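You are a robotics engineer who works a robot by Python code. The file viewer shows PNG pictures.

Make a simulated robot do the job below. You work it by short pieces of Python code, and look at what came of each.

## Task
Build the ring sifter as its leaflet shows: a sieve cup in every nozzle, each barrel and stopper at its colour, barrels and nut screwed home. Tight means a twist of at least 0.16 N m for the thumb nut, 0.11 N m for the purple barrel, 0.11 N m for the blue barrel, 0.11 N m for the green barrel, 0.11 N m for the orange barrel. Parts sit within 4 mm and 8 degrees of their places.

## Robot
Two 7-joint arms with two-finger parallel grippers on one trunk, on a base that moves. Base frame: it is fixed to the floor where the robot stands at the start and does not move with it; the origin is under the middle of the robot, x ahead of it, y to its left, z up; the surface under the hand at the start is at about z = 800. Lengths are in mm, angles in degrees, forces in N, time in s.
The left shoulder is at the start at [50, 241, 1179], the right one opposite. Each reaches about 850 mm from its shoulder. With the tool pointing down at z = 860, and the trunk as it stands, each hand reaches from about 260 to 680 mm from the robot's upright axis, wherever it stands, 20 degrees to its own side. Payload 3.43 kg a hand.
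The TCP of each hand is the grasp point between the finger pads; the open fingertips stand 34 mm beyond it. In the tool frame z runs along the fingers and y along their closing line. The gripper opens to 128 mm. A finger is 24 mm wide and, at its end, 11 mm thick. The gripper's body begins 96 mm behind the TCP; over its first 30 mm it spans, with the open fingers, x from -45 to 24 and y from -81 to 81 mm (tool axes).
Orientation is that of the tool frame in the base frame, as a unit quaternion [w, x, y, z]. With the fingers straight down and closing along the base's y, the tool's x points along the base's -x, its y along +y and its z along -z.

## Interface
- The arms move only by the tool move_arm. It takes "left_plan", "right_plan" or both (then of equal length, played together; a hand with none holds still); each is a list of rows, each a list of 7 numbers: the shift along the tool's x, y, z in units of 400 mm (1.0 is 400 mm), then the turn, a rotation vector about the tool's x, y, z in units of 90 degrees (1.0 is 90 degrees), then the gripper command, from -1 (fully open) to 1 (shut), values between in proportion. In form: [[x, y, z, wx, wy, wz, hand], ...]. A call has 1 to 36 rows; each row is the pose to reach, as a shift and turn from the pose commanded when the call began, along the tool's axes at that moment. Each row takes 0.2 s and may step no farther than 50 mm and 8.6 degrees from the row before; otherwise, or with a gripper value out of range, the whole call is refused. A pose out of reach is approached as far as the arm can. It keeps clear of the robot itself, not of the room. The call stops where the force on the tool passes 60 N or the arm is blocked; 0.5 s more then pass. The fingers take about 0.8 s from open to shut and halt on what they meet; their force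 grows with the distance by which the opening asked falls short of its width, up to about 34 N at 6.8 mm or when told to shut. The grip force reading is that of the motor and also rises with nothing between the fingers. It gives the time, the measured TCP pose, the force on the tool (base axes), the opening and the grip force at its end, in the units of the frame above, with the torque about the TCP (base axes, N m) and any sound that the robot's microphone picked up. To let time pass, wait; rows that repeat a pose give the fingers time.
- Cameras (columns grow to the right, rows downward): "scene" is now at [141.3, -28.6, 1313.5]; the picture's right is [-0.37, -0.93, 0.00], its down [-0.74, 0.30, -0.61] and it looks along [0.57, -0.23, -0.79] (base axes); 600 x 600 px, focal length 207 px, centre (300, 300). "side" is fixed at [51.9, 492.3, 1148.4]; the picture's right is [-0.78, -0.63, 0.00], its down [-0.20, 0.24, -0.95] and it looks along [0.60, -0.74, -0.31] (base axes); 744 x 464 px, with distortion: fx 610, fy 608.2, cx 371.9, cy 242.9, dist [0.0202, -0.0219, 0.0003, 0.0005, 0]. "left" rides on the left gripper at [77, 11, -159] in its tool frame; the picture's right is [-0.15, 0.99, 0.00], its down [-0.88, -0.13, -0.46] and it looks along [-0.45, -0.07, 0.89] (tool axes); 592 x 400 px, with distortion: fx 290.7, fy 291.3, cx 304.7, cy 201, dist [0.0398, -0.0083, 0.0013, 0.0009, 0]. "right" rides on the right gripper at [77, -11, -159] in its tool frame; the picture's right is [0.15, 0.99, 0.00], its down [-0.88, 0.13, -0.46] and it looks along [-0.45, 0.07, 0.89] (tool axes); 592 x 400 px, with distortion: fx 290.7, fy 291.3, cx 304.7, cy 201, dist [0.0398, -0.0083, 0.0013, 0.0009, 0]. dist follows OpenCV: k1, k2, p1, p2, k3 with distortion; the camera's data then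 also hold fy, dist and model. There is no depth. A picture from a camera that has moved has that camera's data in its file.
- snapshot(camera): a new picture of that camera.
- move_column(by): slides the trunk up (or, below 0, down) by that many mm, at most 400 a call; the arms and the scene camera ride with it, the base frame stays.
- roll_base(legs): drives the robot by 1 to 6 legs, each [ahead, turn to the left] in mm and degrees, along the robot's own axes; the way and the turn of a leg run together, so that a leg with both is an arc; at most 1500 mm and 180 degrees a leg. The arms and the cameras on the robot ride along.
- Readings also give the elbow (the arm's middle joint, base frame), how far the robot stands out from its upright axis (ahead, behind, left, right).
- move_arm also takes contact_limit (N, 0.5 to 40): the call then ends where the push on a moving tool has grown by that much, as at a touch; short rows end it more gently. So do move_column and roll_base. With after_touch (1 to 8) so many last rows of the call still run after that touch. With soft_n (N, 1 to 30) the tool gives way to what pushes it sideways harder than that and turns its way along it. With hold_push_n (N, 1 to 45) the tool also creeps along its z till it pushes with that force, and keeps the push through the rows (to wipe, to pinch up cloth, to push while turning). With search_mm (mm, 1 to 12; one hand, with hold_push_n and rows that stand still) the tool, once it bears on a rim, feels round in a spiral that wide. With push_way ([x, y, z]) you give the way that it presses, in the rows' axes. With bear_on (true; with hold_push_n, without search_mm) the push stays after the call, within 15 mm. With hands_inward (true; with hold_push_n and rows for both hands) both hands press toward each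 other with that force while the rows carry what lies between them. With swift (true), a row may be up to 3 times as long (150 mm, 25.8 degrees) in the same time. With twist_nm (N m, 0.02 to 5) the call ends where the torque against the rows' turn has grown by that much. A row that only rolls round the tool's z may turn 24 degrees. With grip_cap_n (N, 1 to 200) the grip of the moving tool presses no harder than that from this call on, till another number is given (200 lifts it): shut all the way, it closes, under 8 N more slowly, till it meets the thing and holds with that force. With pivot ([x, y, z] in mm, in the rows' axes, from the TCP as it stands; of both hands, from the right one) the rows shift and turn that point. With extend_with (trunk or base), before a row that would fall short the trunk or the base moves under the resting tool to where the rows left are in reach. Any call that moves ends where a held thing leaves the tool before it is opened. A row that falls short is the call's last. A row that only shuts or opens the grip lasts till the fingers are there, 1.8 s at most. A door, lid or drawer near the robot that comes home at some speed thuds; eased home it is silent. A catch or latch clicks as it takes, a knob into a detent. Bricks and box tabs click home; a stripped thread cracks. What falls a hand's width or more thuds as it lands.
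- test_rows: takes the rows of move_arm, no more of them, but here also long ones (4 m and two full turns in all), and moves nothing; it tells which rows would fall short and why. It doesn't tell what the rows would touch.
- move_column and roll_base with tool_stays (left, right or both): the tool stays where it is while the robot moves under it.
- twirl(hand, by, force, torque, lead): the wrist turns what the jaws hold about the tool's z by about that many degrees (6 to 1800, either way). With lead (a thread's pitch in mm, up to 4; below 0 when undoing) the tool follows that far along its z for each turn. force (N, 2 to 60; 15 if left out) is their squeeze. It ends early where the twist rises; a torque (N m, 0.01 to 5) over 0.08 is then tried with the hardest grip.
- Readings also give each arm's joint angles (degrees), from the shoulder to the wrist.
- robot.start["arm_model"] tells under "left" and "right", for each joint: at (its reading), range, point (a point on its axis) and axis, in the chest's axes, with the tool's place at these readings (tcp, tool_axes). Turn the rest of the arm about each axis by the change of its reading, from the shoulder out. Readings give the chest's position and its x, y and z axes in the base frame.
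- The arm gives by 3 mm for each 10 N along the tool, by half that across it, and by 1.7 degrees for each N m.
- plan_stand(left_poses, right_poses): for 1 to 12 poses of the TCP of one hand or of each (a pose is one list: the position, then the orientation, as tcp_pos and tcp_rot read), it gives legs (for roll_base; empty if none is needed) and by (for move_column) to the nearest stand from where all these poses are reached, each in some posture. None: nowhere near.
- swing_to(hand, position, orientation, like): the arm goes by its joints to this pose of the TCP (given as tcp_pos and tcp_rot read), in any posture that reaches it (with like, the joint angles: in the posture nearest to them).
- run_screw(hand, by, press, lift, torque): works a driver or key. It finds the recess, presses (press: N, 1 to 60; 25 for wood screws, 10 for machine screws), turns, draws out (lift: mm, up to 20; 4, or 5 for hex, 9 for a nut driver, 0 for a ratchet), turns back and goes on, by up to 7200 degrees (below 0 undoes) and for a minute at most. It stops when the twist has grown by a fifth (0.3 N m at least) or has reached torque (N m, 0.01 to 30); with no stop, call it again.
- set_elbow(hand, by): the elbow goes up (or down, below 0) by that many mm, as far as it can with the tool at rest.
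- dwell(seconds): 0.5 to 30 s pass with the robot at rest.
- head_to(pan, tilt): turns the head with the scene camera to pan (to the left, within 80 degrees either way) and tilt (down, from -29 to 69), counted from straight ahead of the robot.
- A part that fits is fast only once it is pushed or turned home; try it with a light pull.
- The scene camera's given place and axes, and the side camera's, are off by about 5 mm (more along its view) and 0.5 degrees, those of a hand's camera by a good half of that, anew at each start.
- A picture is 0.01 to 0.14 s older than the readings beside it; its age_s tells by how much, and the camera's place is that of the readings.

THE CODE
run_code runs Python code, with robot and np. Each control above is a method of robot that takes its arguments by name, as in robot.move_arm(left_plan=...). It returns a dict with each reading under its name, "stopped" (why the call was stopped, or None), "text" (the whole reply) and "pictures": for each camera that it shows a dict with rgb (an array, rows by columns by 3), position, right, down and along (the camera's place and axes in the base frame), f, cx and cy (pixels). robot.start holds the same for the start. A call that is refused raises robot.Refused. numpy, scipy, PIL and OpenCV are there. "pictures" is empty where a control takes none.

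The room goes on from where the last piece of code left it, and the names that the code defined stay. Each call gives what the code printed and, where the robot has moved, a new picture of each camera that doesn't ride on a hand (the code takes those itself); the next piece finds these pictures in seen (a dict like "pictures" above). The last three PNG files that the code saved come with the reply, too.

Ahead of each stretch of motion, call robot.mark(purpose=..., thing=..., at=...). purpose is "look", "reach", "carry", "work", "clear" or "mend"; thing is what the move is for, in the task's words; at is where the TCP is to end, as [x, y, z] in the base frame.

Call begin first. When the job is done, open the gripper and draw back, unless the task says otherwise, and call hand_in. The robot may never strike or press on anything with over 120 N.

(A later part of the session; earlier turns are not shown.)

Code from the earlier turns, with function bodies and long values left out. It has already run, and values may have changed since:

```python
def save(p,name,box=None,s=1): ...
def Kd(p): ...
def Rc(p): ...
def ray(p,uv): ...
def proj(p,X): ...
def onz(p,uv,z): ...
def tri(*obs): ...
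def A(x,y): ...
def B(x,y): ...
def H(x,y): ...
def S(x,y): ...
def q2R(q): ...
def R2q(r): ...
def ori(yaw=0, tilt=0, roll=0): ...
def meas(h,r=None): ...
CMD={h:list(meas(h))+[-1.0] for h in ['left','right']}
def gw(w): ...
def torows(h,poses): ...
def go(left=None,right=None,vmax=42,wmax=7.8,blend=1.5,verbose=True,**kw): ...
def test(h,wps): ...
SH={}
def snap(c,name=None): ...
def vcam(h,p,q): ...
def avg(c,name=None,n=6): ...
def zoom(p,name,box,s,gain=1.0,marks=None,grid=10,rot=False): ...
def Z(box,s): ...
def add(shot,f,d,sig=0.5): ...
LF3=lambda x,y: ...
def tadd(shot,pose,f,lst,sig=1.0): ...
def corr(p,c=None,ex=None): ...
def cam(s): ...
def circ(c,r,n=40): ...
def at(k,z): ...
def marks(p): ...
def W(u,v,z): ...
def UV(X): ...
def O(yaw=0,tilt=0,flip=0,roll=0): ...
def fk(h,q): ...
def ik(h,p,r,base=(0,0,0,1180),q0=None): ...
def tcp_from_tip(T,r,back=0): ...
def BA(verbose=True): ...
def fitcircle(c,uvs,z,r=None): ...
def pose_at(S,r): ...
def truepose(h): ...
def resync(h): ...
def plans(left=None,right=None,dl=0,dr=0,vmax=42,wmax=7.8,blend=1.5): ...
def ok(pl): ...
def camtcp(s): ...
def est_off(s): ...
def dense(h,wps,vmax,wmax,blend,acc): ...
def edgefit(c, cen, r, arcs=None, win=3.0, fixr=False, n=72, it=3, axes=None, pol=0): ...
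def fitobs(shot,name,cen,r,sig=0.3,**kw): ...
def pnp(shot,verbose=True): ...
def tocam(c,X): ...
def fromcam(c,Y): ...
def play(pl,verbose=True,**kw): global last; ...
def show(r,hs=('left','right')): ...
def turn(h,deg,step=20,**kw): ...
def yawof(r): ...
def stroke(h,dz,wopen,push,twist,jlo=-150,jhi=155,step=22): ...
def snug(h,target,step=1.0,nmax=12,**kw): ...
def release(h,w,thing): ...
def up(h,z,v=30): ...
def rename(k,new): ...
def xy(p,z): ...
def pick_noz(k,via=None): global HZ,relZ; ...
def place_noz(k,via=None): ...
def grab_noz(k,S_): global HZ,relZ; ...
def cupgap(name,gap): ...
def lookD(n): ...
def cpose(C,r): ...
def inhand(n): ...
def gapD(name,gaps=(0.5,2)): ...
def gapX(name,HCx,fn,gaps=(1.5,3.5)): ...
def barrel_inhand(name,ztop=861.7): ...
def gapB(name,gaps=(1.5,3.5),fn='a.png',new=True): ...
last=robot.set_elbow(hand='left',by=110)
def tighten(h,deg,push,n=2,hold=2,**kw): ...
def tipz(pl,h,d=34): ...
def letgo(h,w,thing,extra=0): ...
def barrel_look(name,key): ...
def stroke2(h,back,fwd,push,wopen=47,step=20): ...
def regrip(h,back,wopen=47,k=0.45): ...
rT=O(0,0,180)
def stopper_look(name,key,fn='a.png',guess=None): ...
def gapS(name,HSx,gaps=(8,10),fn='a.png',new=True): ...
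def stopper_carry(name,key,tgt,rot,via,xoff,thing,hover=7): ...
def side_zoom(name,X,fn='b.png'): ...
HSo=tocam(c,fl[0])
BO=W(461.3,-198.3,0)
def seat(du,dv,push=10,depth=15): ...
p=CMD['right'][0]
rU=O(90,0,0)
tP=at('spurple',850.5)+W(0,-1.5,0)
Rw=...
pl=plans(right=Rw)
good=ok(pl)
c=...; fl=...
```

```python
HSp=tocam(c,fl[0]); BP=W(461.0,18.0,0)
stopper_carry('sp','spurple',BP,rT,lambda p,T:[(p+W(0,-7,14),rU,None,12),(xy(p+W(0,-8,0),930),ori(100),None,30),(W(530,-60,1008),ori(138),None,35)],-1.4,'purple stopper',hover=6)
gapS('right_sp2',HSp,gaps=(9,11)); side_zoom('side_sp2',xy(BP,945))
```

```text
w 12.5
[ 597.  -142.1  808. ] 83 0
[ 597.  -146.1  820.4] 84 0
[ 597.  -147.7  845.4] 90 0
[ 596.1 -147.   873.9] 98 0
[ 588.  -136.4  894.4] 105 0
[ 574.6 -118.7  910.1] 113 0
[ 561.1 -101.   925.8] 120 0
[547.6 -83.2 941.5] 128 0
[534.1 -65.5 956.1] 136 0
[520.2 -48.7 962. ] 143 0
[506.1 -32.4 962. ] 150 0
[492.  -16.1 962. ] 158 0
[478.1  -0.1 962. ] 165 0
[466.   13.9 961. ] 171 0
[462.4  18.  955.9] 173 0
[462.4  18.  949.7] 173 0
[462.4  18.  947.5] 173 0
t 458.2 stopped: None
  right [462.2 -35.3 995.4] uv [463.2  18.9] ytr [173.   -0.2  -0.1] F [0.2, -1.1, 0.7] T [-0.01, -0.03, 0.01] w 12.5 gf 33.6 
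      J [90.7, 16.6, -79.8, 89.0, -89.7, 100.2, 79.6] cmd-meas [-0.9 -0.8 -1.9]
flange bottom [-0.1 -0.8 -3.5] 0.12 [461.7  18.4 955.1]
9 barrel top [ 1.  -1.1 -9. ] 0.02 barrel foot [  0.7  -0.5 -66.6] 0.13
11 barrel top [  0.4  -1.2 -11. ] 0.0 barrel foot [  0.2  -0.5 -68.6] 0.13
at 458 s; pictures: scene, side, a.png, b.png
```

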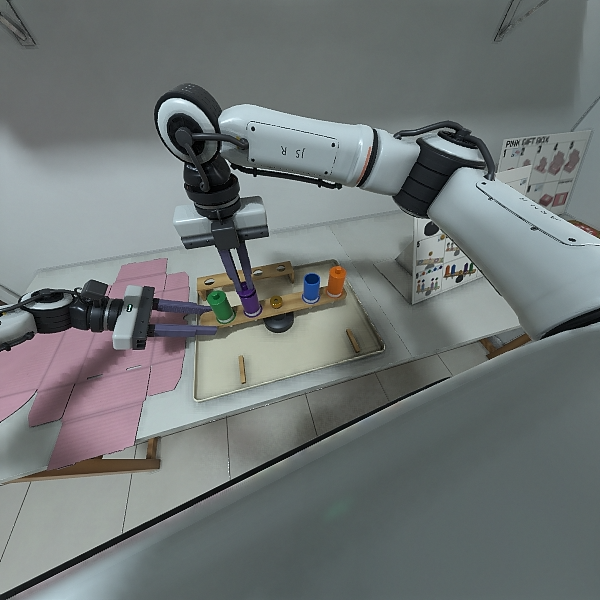

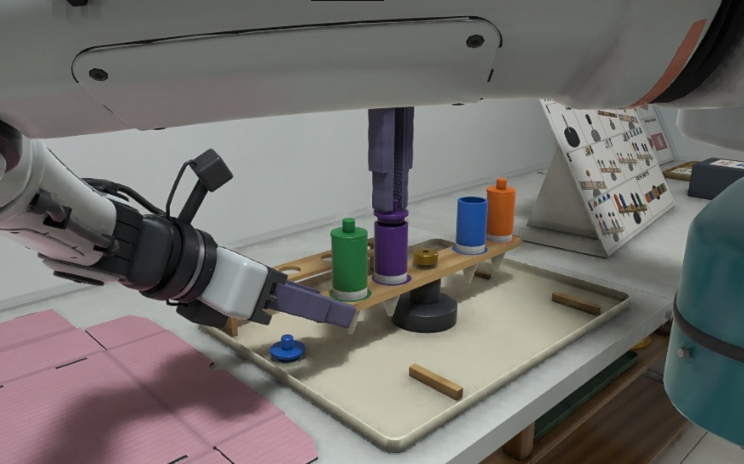

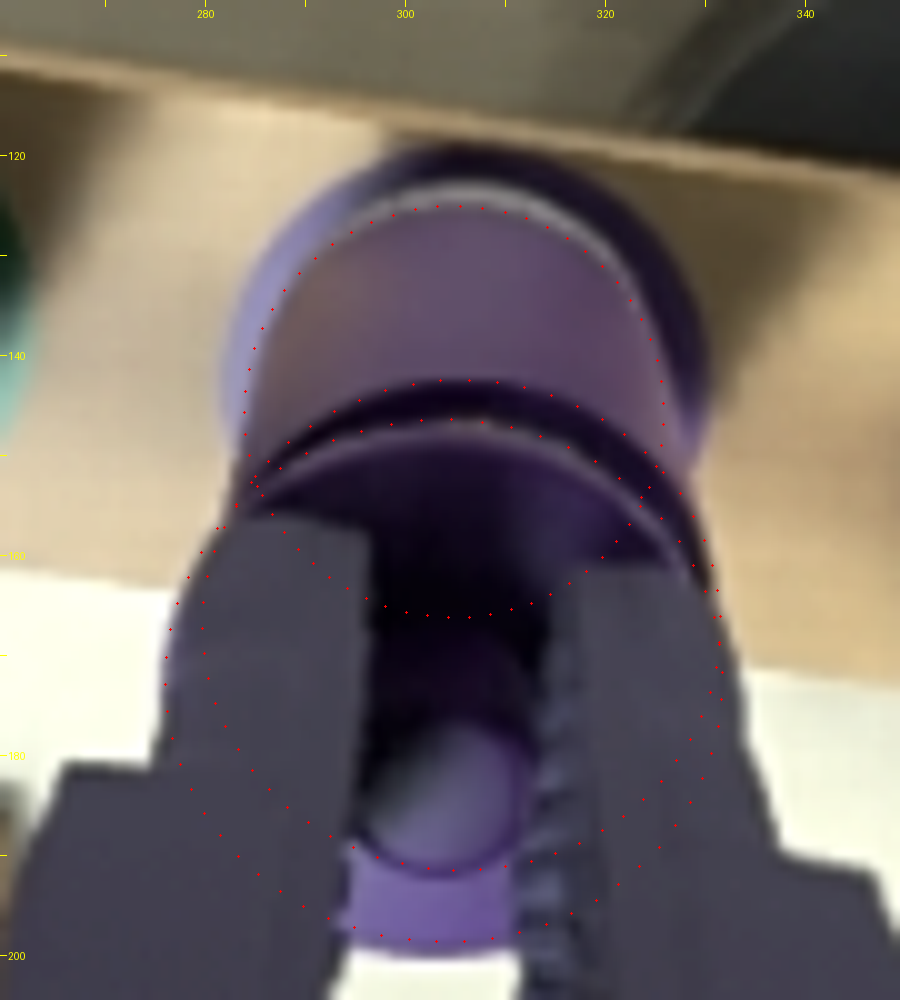

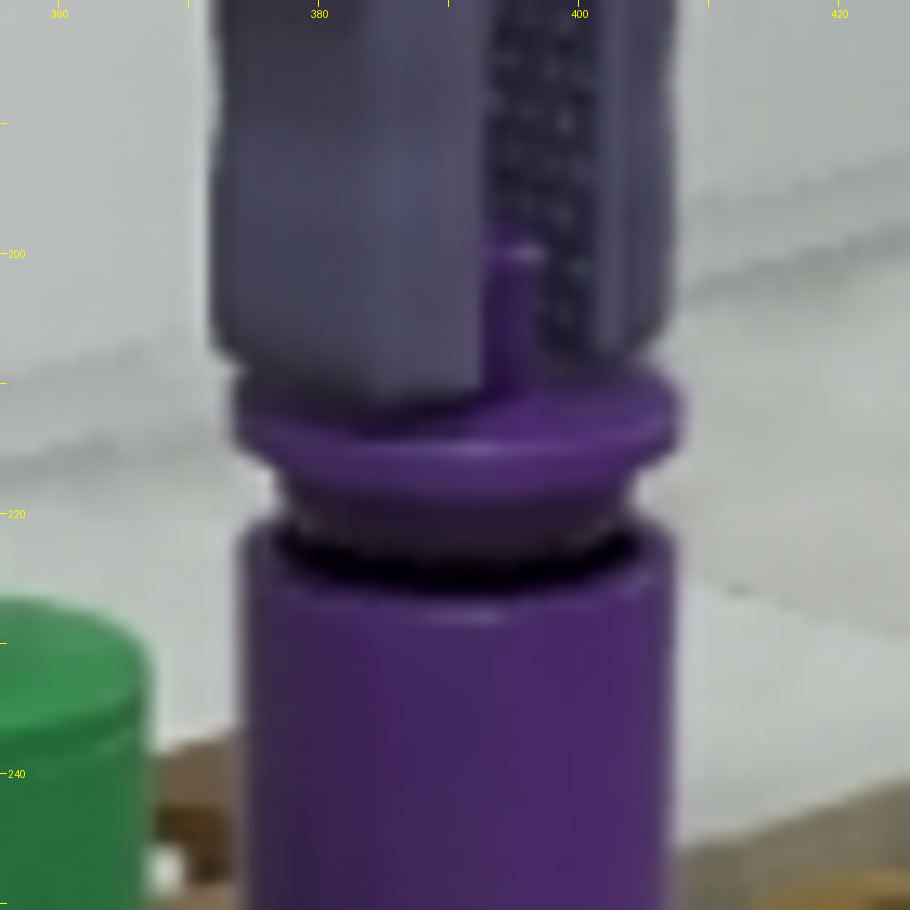

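```python
d=seat(0.5,-0.9); side_zoom('side_sp3',xy(BP,945),'a.png')
if d>8:
    robot.mark(purpose='work',thing='purple stopper',at=list(meas('right')[0]))
    p,q,g=CMD['right']; pz=meas('right')[0].copy()
    r=play({'right':[(p,q,1.0)]*7},hold_push_n=38); show(last,('left',))
    side_zoom('side_sp4',xy(BP,945),'b.png')
```

```text
t 460.4 stopped: stopped in row 8 (right hand): the force on the tool changed by as much as was asked; the commanded pose now lies on the row's line, as far along as the tool got
  right [462.7 -35.9 984.3] uv [463.7  18.3] ytr [173.   -0.2  -0.1] F [0.2, 0.1, 1.6] T [-0.03, 0.0, 0.0] w 12.5 gf 34.2 
      J [89.8, 16.9, -80.4, 89.4, -90.6, 99.3, 79.4] cmd-meas [-1.  -1.1  0. ]
down 11.100000000000023
t 461.9 stopped: None
  right [461.9 -33.9 981.4] uv [462.7  20.2] ytr [172.9  -0.7  -0.2] F [-1.3, -2.2, 38.5] T [-0.31, 0.17, 0.01] w 12.6 gf 34.1 
      J [89.3, 16.8, -80.7, 89.3, -91.3, 98.8, 79.4] cmd-meas [0. 0. 0.]
t 461.9 stopped: None
  left [472.2  83.7 881.1] uv [459.2 138.2] ytr [ 84.  -59.9  -0.4] F [1.9, 2.1, -10.2] T [-0.14, 0.04, 0.18] w 47.2 gf 34.4 
      J [85.2, 44.7, -114.8, 84.7, -17.0, 47.4, -102.4] cmd-meas [1.7 1.  3.9]
at 462 s; pictures: scene, side, a.png, b.png
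```

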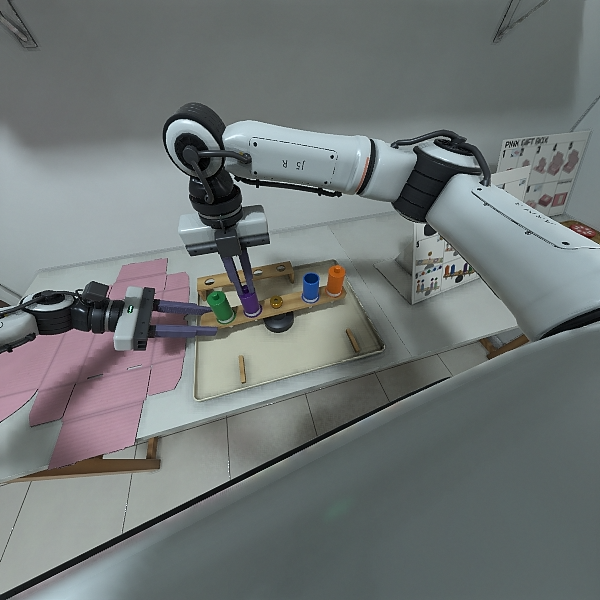

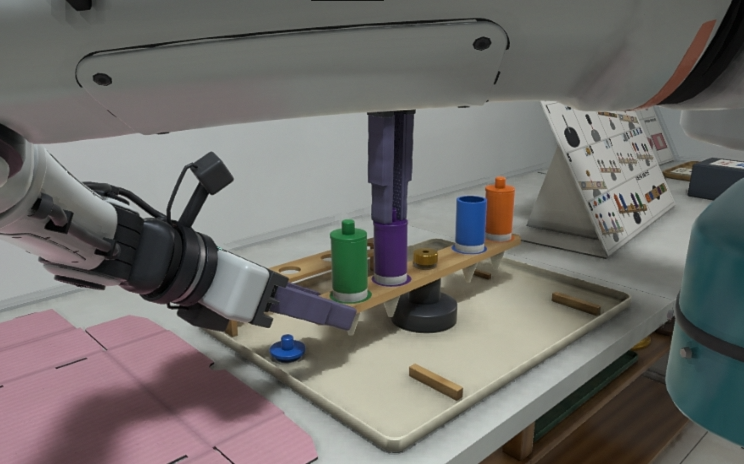

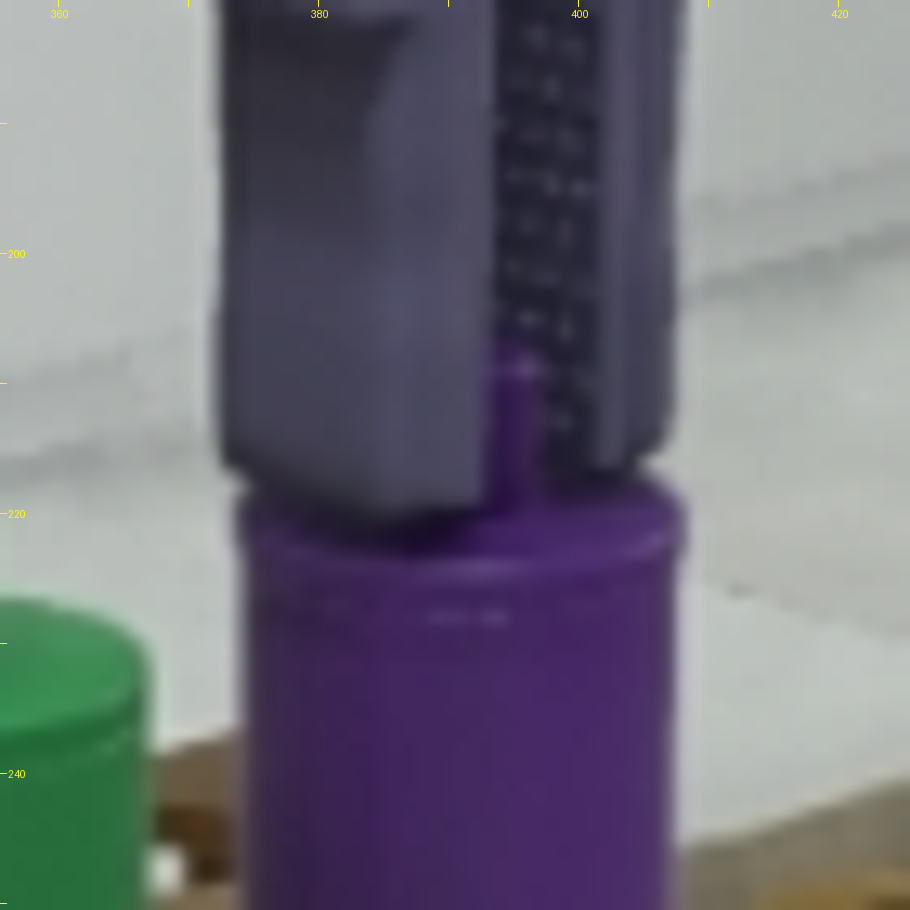

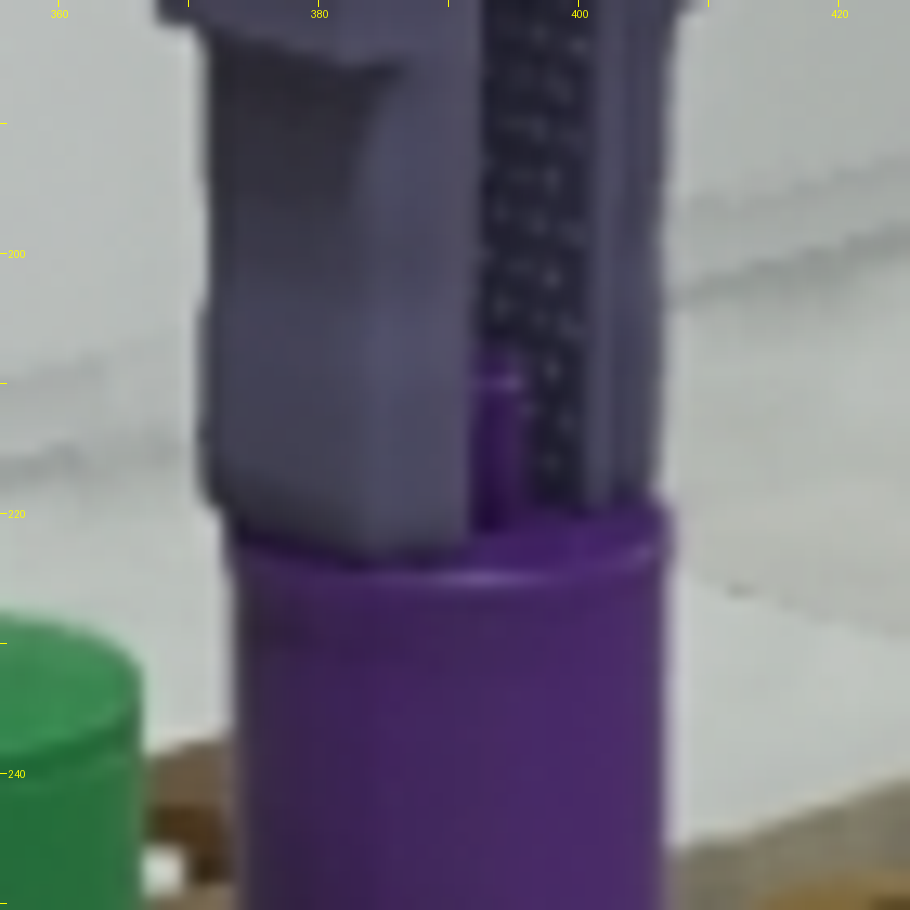

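```python
p,q,g=CMD['right']
r=play({'right':[(p+[0,0,d],q,1.0) for d in (6,12,17,19.5)]}); print('above pressed',meas('right')[0][2]-p[2]); show(last,('left',))
avg('side','side_sp5',6); zoom(SH['side_sp5'],'a.png',(355,190,425,300),9,gain=1.3)
```

```text
t 463.0 stopped: None
  right [461.1 -36.2 982.3] uv [462.2  17.8] ytr [172.9  -0.3  -0.3] F [0.7, 0.5, 0.1] T [0.02, -0.02, 0.02] w 12.6 gf 34.1 
      J [89.6, 17.1, -80.5, 89.7, -90.8, 99.1, 79.6] cmd-meas [ 0.8  2.3 18.6]
above pressed 0.8999999999999773
t 463.0 stopped: None
  left [473.1  84.  884.3] uv [460.1 138.6] ytr [ 83.4 -59.3  -0.6] F [0.6, 1.5, -2.3] T [0.3, -0.04, 0.01] w 47.2 gf 34.1 
      J [86.3, 44.6, -115.3, 85.2, -17.7, 47.3, -101.6] cmd-meas [0.8 0.7 0.7]
at 463 s; pictures: scene, side, a.png
```

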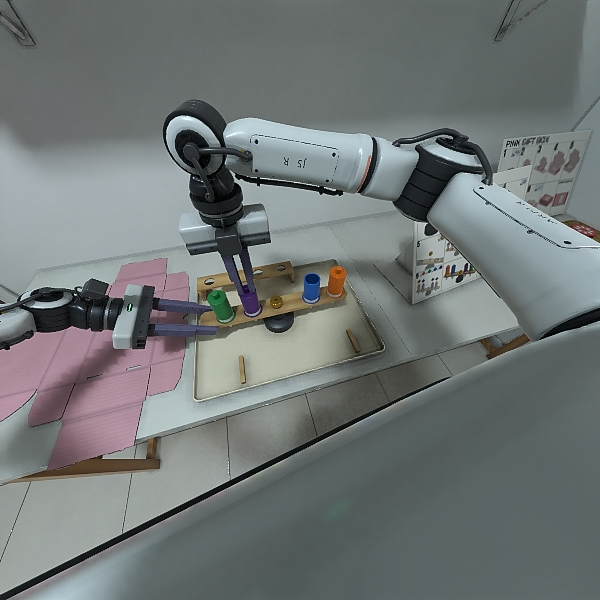

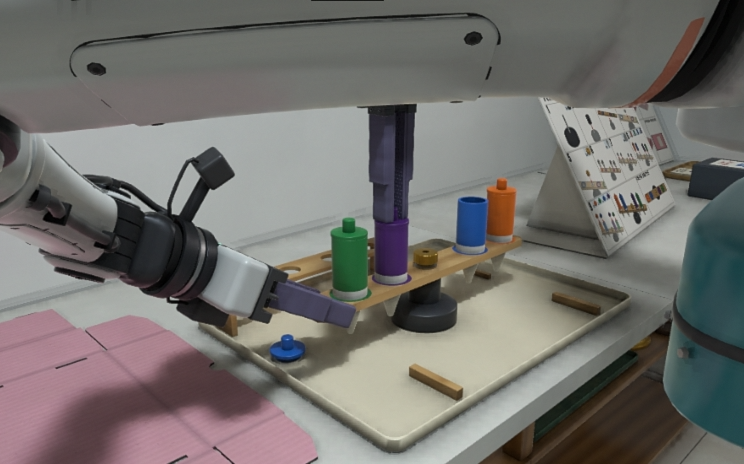

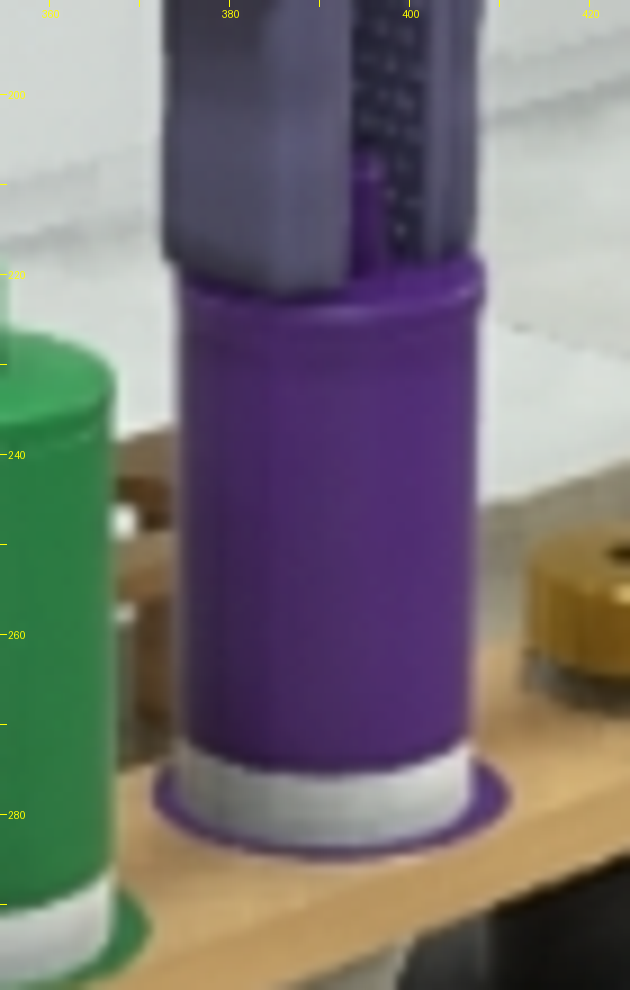

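```python
resync('right'); p,q,g=CMD['right']
r=play({'right':[(p+[0,0,2.2],q,1.0)]})
avg('side','side_sp6',6); zoom(SH['side_sp6'],'a.png',(355,190,425,300),9,gain=1.3)
```

```text
t 463.5 stopped: None
  right [462.  -36.5 983.5] uv [463.1  17.7] ytr [172.9  -0.2  -0.1] F [-0.3, 0.2, -0.3] T [-0.03, -0.01, 0.0] w 12.6 gf 34.0 
      J [89.7, 16.9, -80.5, 89.4, -90.6, 99.3, 79.5] cmd-meas [-0.9  0.3  0.6]
at 464 s; pictures: scene, side, a.png
```

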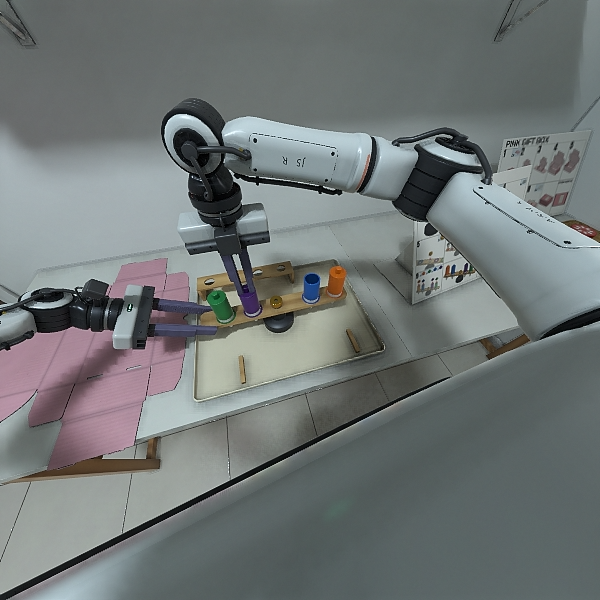

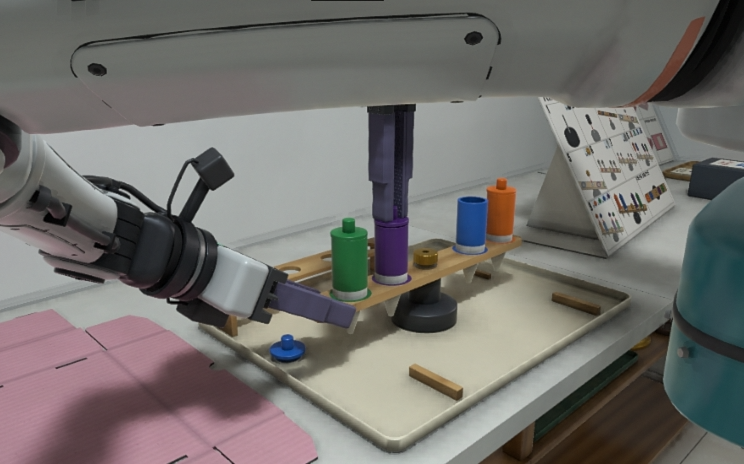

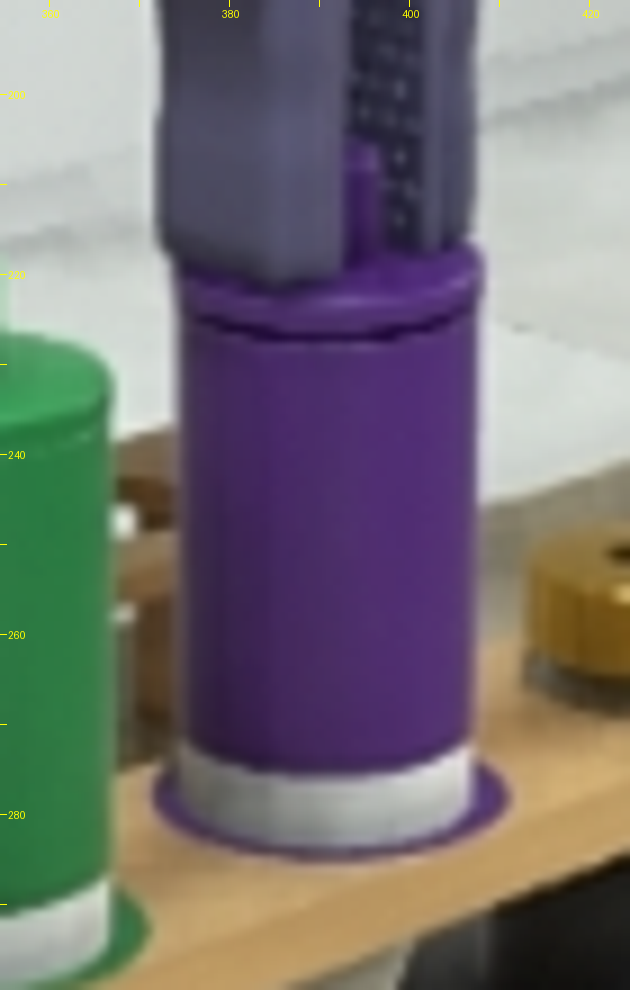

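```python
p,q,g=CMD['right']
r=play({'right':[(p-[0,0,d],q,1.0) for d in (1.2,2.4)]},verbose=False); print(r['right_contact_force'])
robot.mark(purpose='clear',thing='purple stopper',at=list(p+[0,0,25]))
play({'left':[(CMD['left'][0],CMD['left'][1],gw(66))],'right':[(CMD['right'][0],q,gw(26))]})
resync('left'); resync('right')
avg('left','left_sb0',4); cL=cam('left_sb0')
fl=edgefit(cL,at('sblue',814),19.8,win=4,arcs=[(280,170)],fixr=True); print('blue stopper',UV(fl[0]),fl[2])
for uv in [(266.5,207),(279.5,216.3)]: print(UV(onz(cL,uv,875.4)))
zoom(cL,'a.png',(200,130,360,300),6,gain=1.1,marks=[proj(cL,circ(fl[0],19.8)),proj(cL,[W(485,133.5,875.4),W(476.5,141.6,875.4),W(444.8,141.6,875.4),W(437,133.5,875.4)])])
pL,qL,_=CMD['left']; pR=CMD['right'][0]
rV=O(45,0,180); nrm=W(0.707,0.707,0); tS=xy(fl[0],850.5)+4*nrm
Lw=[(pL-qL.apply([0,0,50]),qL,gw(66),22),(tcp_from_tip(W(450,290,975),O(90,-50,0)),O(90,-50,0),gw(66),40)]
Rw=[(xy(pR,1008),rT,gw(28),14),(W(515,115,1005),O(35,0,180),gw(28),28),(xy(tS+6*nrm,950),rV,gw(28),28),(xy(tS,875),rV,gw(28),25),(tS,rV,gw(28),10)]
pl=plans(Lw,Rw); print({h:len(v) for h,v in pl.items()},ok(pl))
for a,b in zip(pl['left'],pl['right']): print(UV(a[0]+a[1].apply([0,0,34])),UV(b[0]+b[1].apply([0,0,34])),round(yawof(b[1])))
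```

```text
[0.4, -0.6, 1.0]
t 464.9 stopped: None
  left [473.2  84.7 884.1] uv [460.1 139.3] ytr [ 83.7 -60.1  -0.4] F [0.1, 0.3, 0.7] T [0.01, 0.02, 0.01] w 66.1 gf 0.1 
      J [85.6, 44.6, -114.8, 84.6, -17.1, 47.8, -102.2] cmd-meas [0.7 0.  0.9]
  right [462.3 -36.2 983.4] uv [463.4  18. ] ytr [172.9  -0.3  -0.1] F [-0.3, -0.5, -0.2] T [0.0, 0.01, 0.01] w 26.5 gf 0.0 
      J [89.5, 16.9, -80.6, 89.5, -90.8, 99.1, 79.6] cmd-meas [-1.2  0.  -1.7]
blue stopper [501.6 141.2 814. ] 0.12846815560983008
[483.5 133.8 875.4]
[475.1 141.9 875.4]
{'left': 16, 'right': 16} True
[461.  115.9 870.5] [463.2  17.9 953.4] 173
[460.8 132.8 880.2] [463.2  18.  965.5] 173
[460.1 153.6 892.4] [468.   27.1 973.1] 177
[458.2 182.8 910. ] [478.6  46.9 973.1] -176
[455.7 215.6 929.8] [490.   68.2 972.4] -169
[453.1 249.1 950.2] [501.1  89.  971.8] -161
[450.8 279.4 968.6] [511.1 109.5 969. ] -154
[450. 290. 975.] [513.  125.6 953.4] -149
[450. 290. 975.] [510.3 139.6 930. ] -144
[450. 290. 975.] [508.2 147.  906.2] -142
[450. 290. 975.] [506.8 146.3 882.3] -142
[450. 290. 975.] [505.4 144.9 857.9] -142
[450. 290. 975.] [504.6 144.1 839.3] -142
[450. 290. 975.] [504.5 144.  828.4] -142
[450. 290. 975.] [504.5 144.  819.7] -142
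[450. 290. 975.] [504.5 144.  816.5] -142
at 465 s; pictures: scene, side, a.png
```

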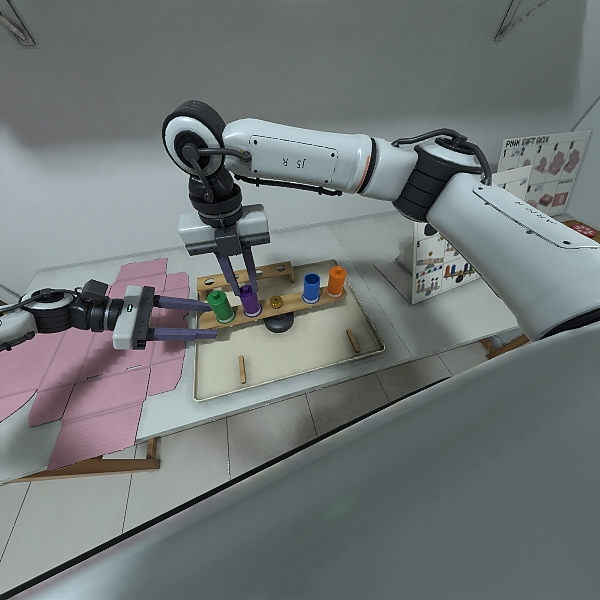

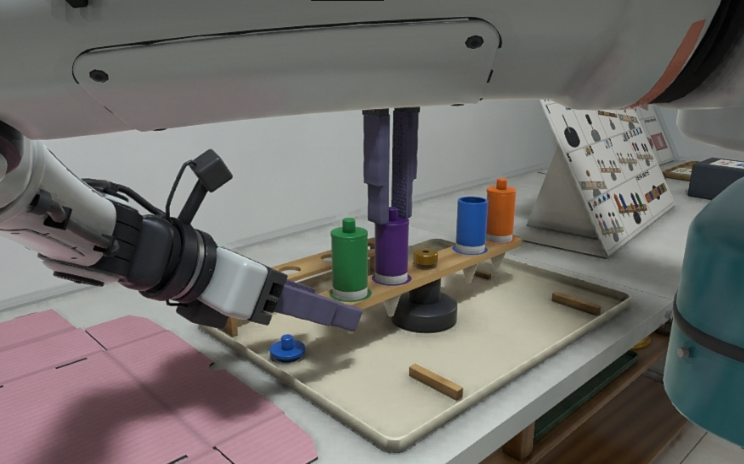

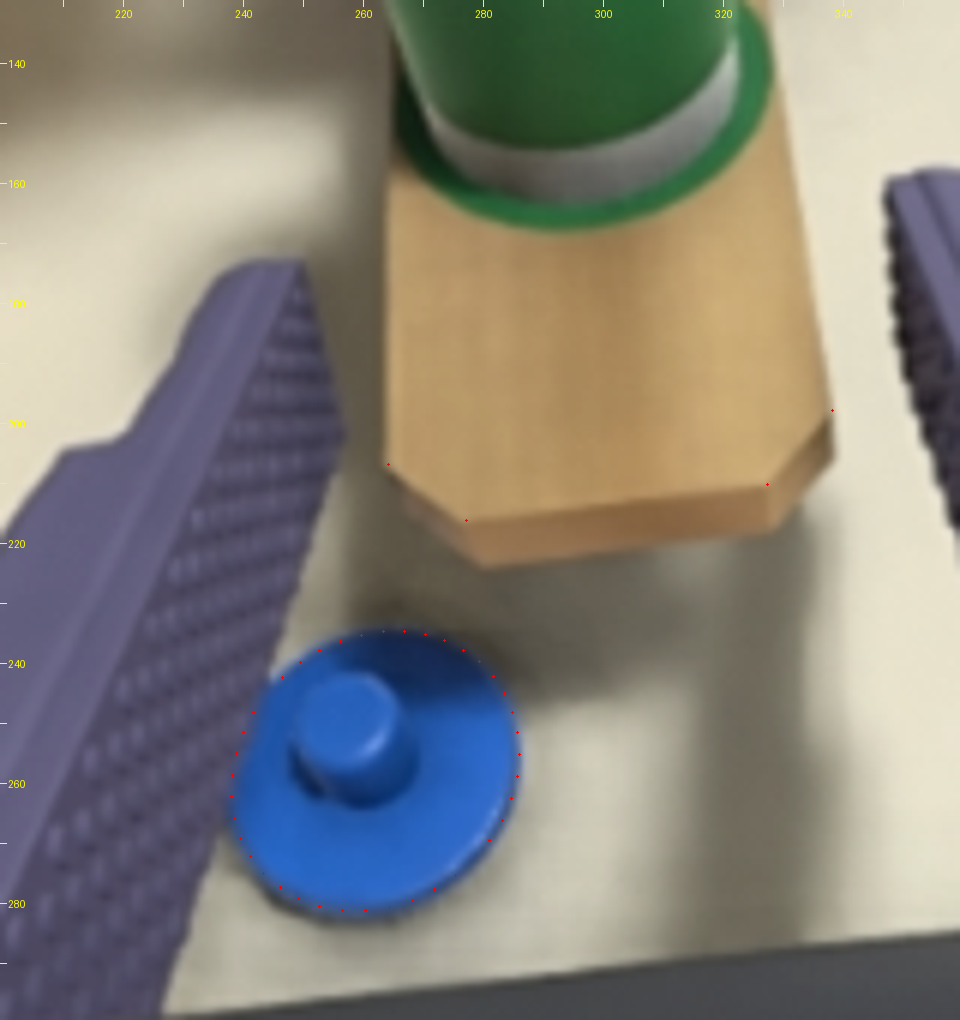

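```python
robot.mark(purpose='reach',thing='blue stopper',at=list(tS))
r=play(pl); c,fl,kn=stopper_look('right_sb1','sblue',guess=fl[0])
avg('side','side_sb1',4); zoom(SH['side_sb1'],'b.png',(220,150,420,380),4.5,gain=1.1)
```

```text
t 468.6 stopped: None
  left [482.8 260.5 995.3] uv [449.1 315. ] ytr [ 82.9 -50.2  -0.2] F [0.9, -0.6, 0.4] T [0.01, 0.03, -0.02] w 66.1 gf 0.1 
      J [107.3, 59.7, -119.5, 78.8, -26.8, 75.5, -94.2] cmd-meas [1.  0.9 1.6]
  right [517.9  83.9 848.7] uv [504.6 143.8] ytr [-141.6    0.2   -0.2] F [0.1, -0.4, -0.7] T [0.0, 0.01, 0.0] w 28.6 gf 0.1 
      J [80.3, -11.3, -89.9, 47.1, -98.1, 85.1, 20.4] cmd-meas [-0.1  0.2  1.8]
flange [500.2 139.5 814. ] 0.05 knob [500.3 139.4 828. ] [ 6.7  0.1 44. ] tool [-4.4  0.8 21.7] px [[303.8 188.1]]
at 469 s; pictures: scene, side, a.png, b.png
```

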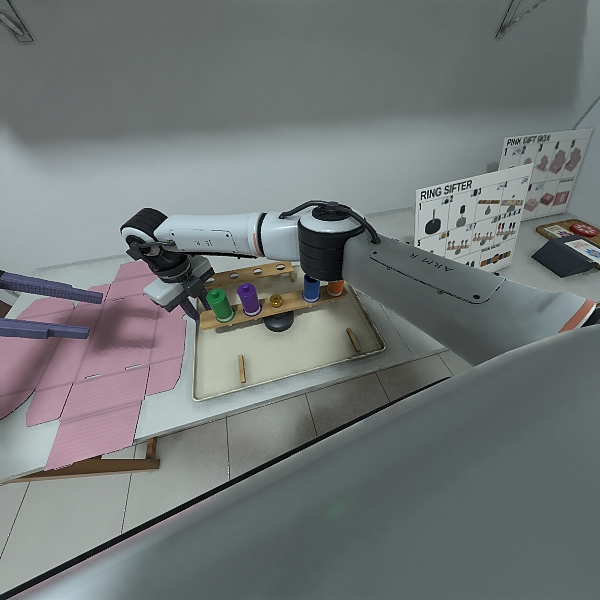

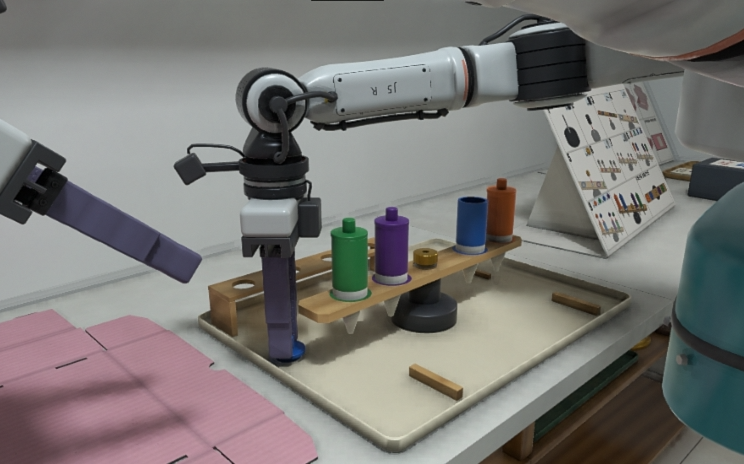

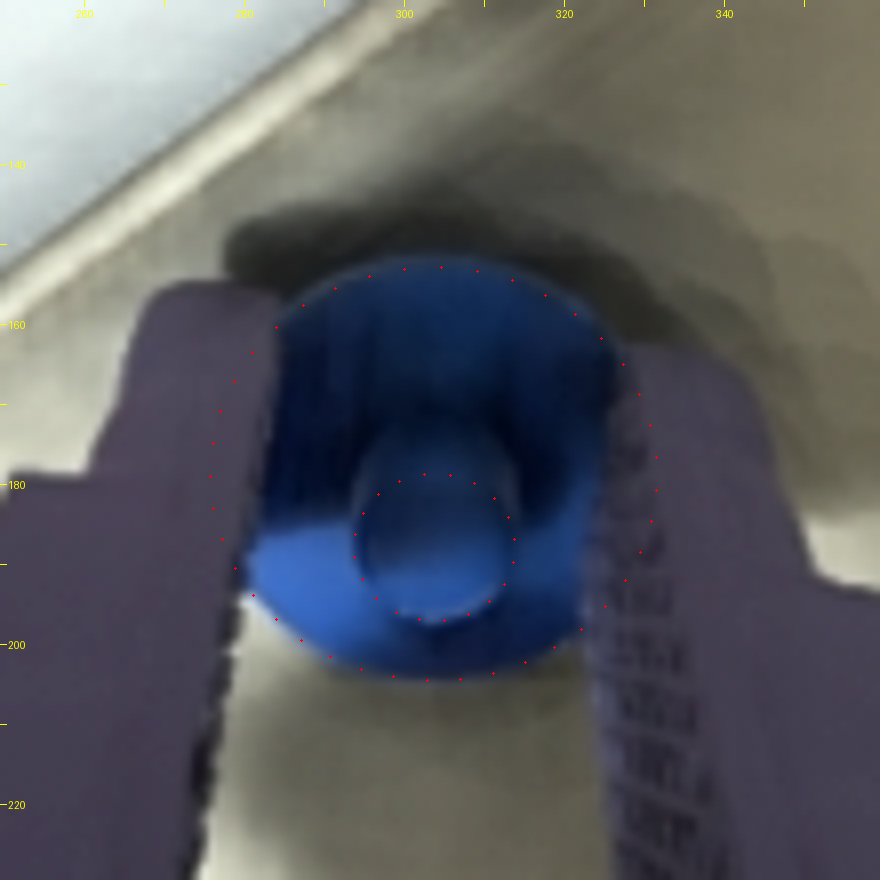

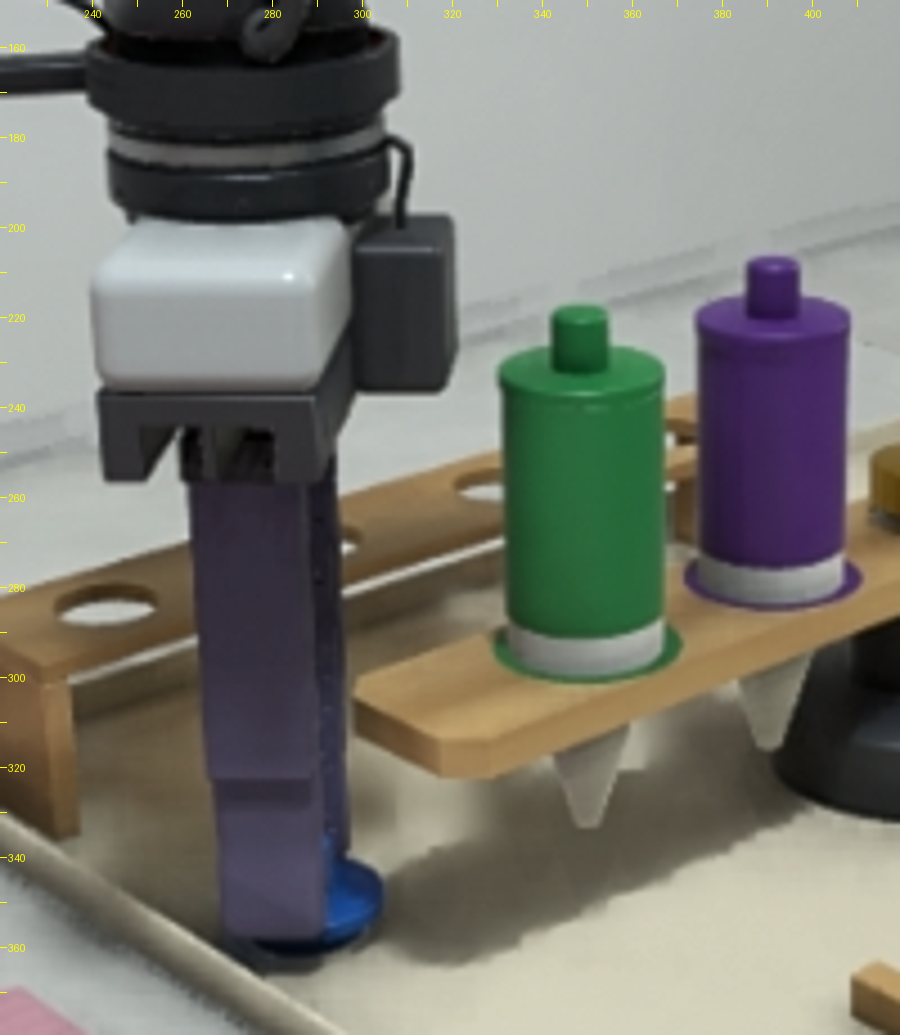

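```python
HSb=tocam(c,fl[0]); BB=W(461.2,-133.0,0); rW=O(30,0,180)
stopper_carry('sb','sblue',BB,rW,lambda p,T:[(p+W(14,4,20),rV,None,12),(xy(p+W(17,4,0),925),rV,None,30),(W(522,70,1005),O(40,0,180),None,40),(W(505,-90,1012),rW,None,42)],-4.4,'blue stopper',hover=6)
gapS('right_sb2',HSb,gaps=(9,11)); side_zoom('side_sb2',xy(BB,945))
```

```text
w 12.1
[506.7 144.6 807.7] -142 0
[512.7 146.3 816.3] -142 0
[518.  147.7 831.2] -142 0
[520.3 148.  858. ] -142 0
[521.4 138.1 886.9] -142 0
[521.7 112.8 915.1] -144 0
[521.8  85.3 942.8] -146 0
[519.9  51.7 958.8] -148 0
[515.7  10.5 961.6] -150 0
[511.3 -30.4 963.4] -153 0
[506.7 -70.5 965.1] -155 0
[496.7 -97.9 965.1] -157 0
[ 481.8 -113.7  963.7] -157 0
[ 468.8 -126.9  961.4] -157 0
[ 465.  -130.8  955.9] -157 0
[ 465.  -130.8  949.7] -157 0
[ 465.  -130.8  947.5] -157 0
t 473.3 stopped: None
  right [ 446.6 -184.3  991.7] uv [ 465.1 -130.9] ytr [-156.5   -0.    -0.1] F [0.4, -0.3, -1.4] T [-0.01, -0.02, -0.02] w 12.1 gf 33.7 
      J [90.3, 42.3, -78.9, 104.2, -86.8, 100.9, 38.5] cmd-meas [-0.   0.1  1.8]
flange bottom [-0.   0.7 -3.5] 0.01 [ 461.9 -133.9  951.5]
9 barrel top [-0.6 -0.1 -9. ] 0.06 barrel foot [ -1.    0.1 -66.6] 0.11
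11 barrel top [ -1.   -0.5 -11. ] 0.07 barrel foot [ -1.4  -0.2 -68.6] 0.13
at 473 s; pictures: scene, side, a.png, b.png
```

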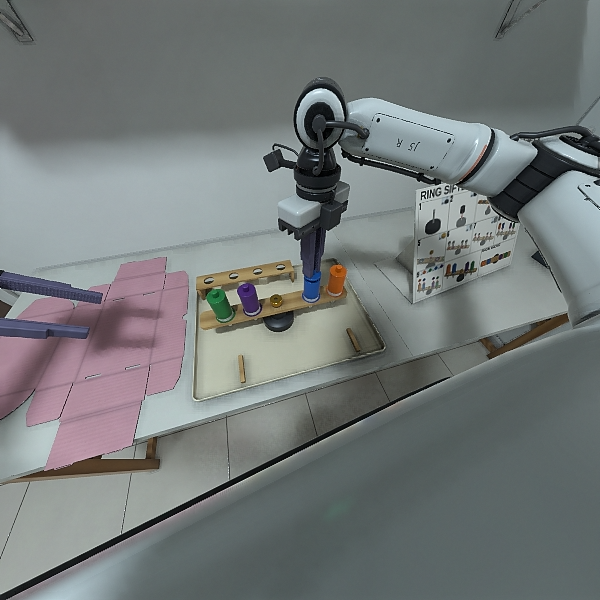

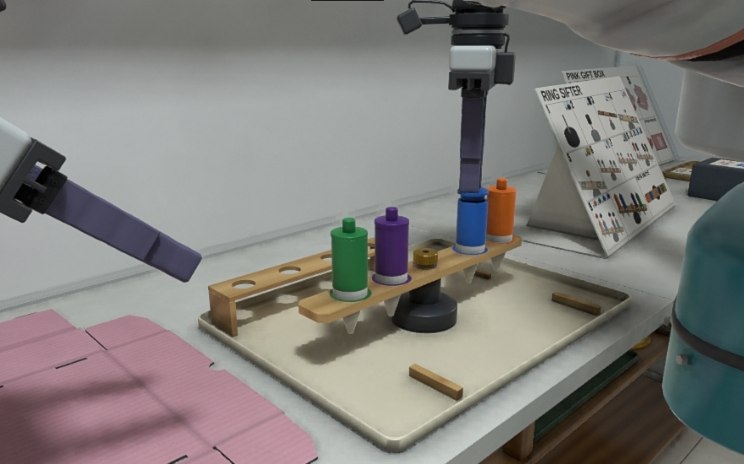

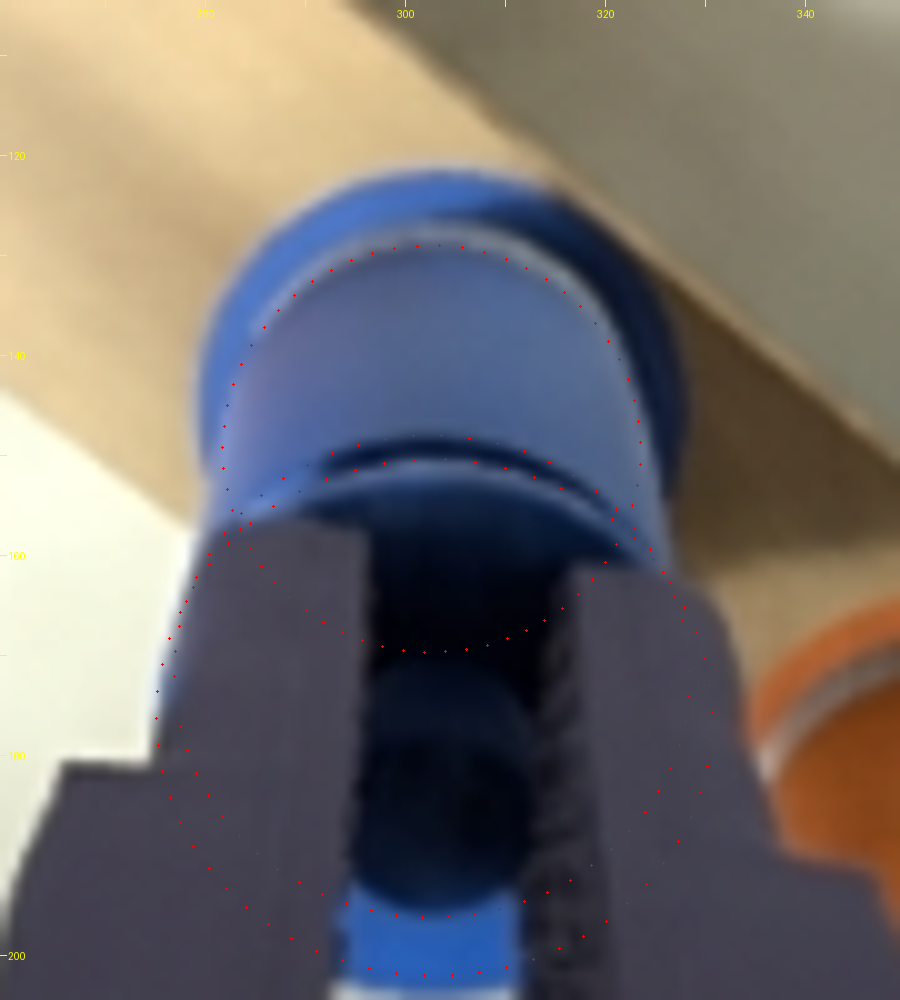

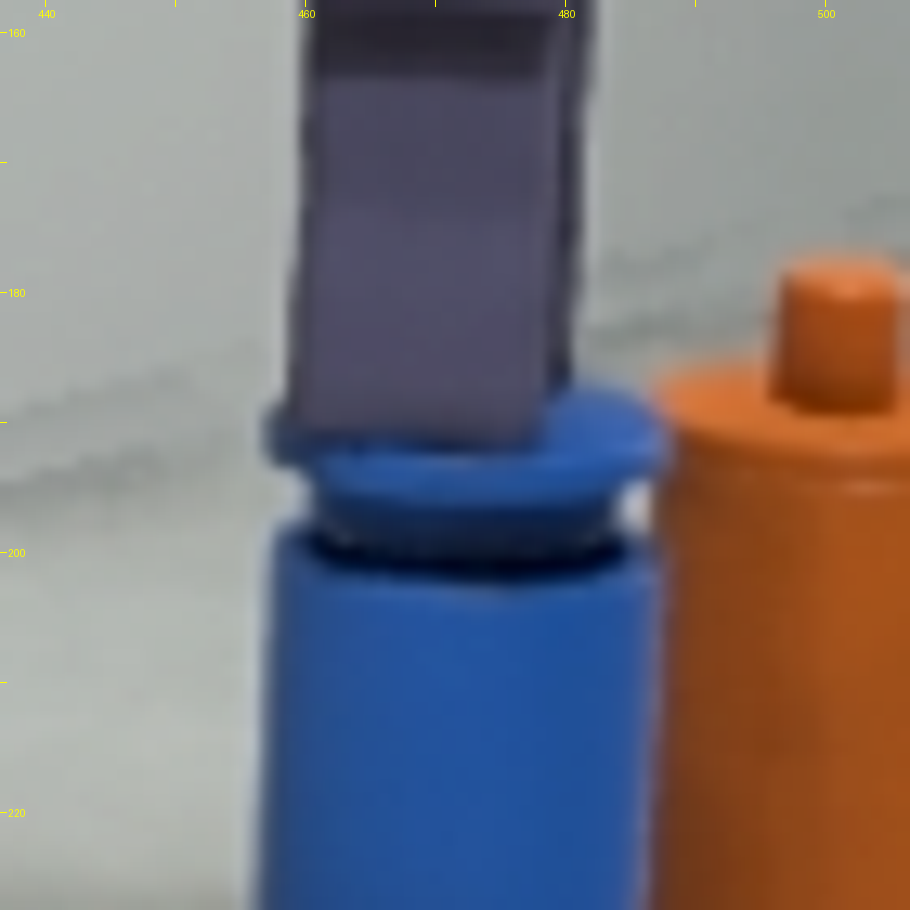

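```python
p,q,g=CMD['right']; z0=meas('right')[0][2]
r=play({'right':[(p+W(-0.3,0,-d),q,1.0) for d in (2,4,6,7.5,9,10,11,12)]},contact_limit=2.5); print('down',z0-meas('right')[0][2])
side_zoom('side_sb3',xy(BB,945))
avg('right','right_sb3',8); zoom(cam('right_sb3'),'a.png',(0,0,592,400),2,gain=1.1,marks=[proj(cam('right_sb3'),circ(W(461,-44,893),14))])
```

```text
t 475.7 stopped: stopped in row 8 (right hand): the force on the tool changed by as much as was asked; the commanded pose now lies on the row's line, as far along as the tool got
  right [ 447.4 -183.3  980.4] uv [ 465.7 -129.8] ytr [-156.5   -0.    -0.1] F [0.3, -0.5, 1.4] T [0.01, -0.05, -0.01] w 12.1 gf 33.4 
      J [89.2, 42.4, -79.4, 104.5, -87.9, 99.9, 38.5] cmd-meas [-1.1 -0.8  1.1]
down 11.300000000000068
at 476 s; pictures: scene, side, b.png, a.png
```

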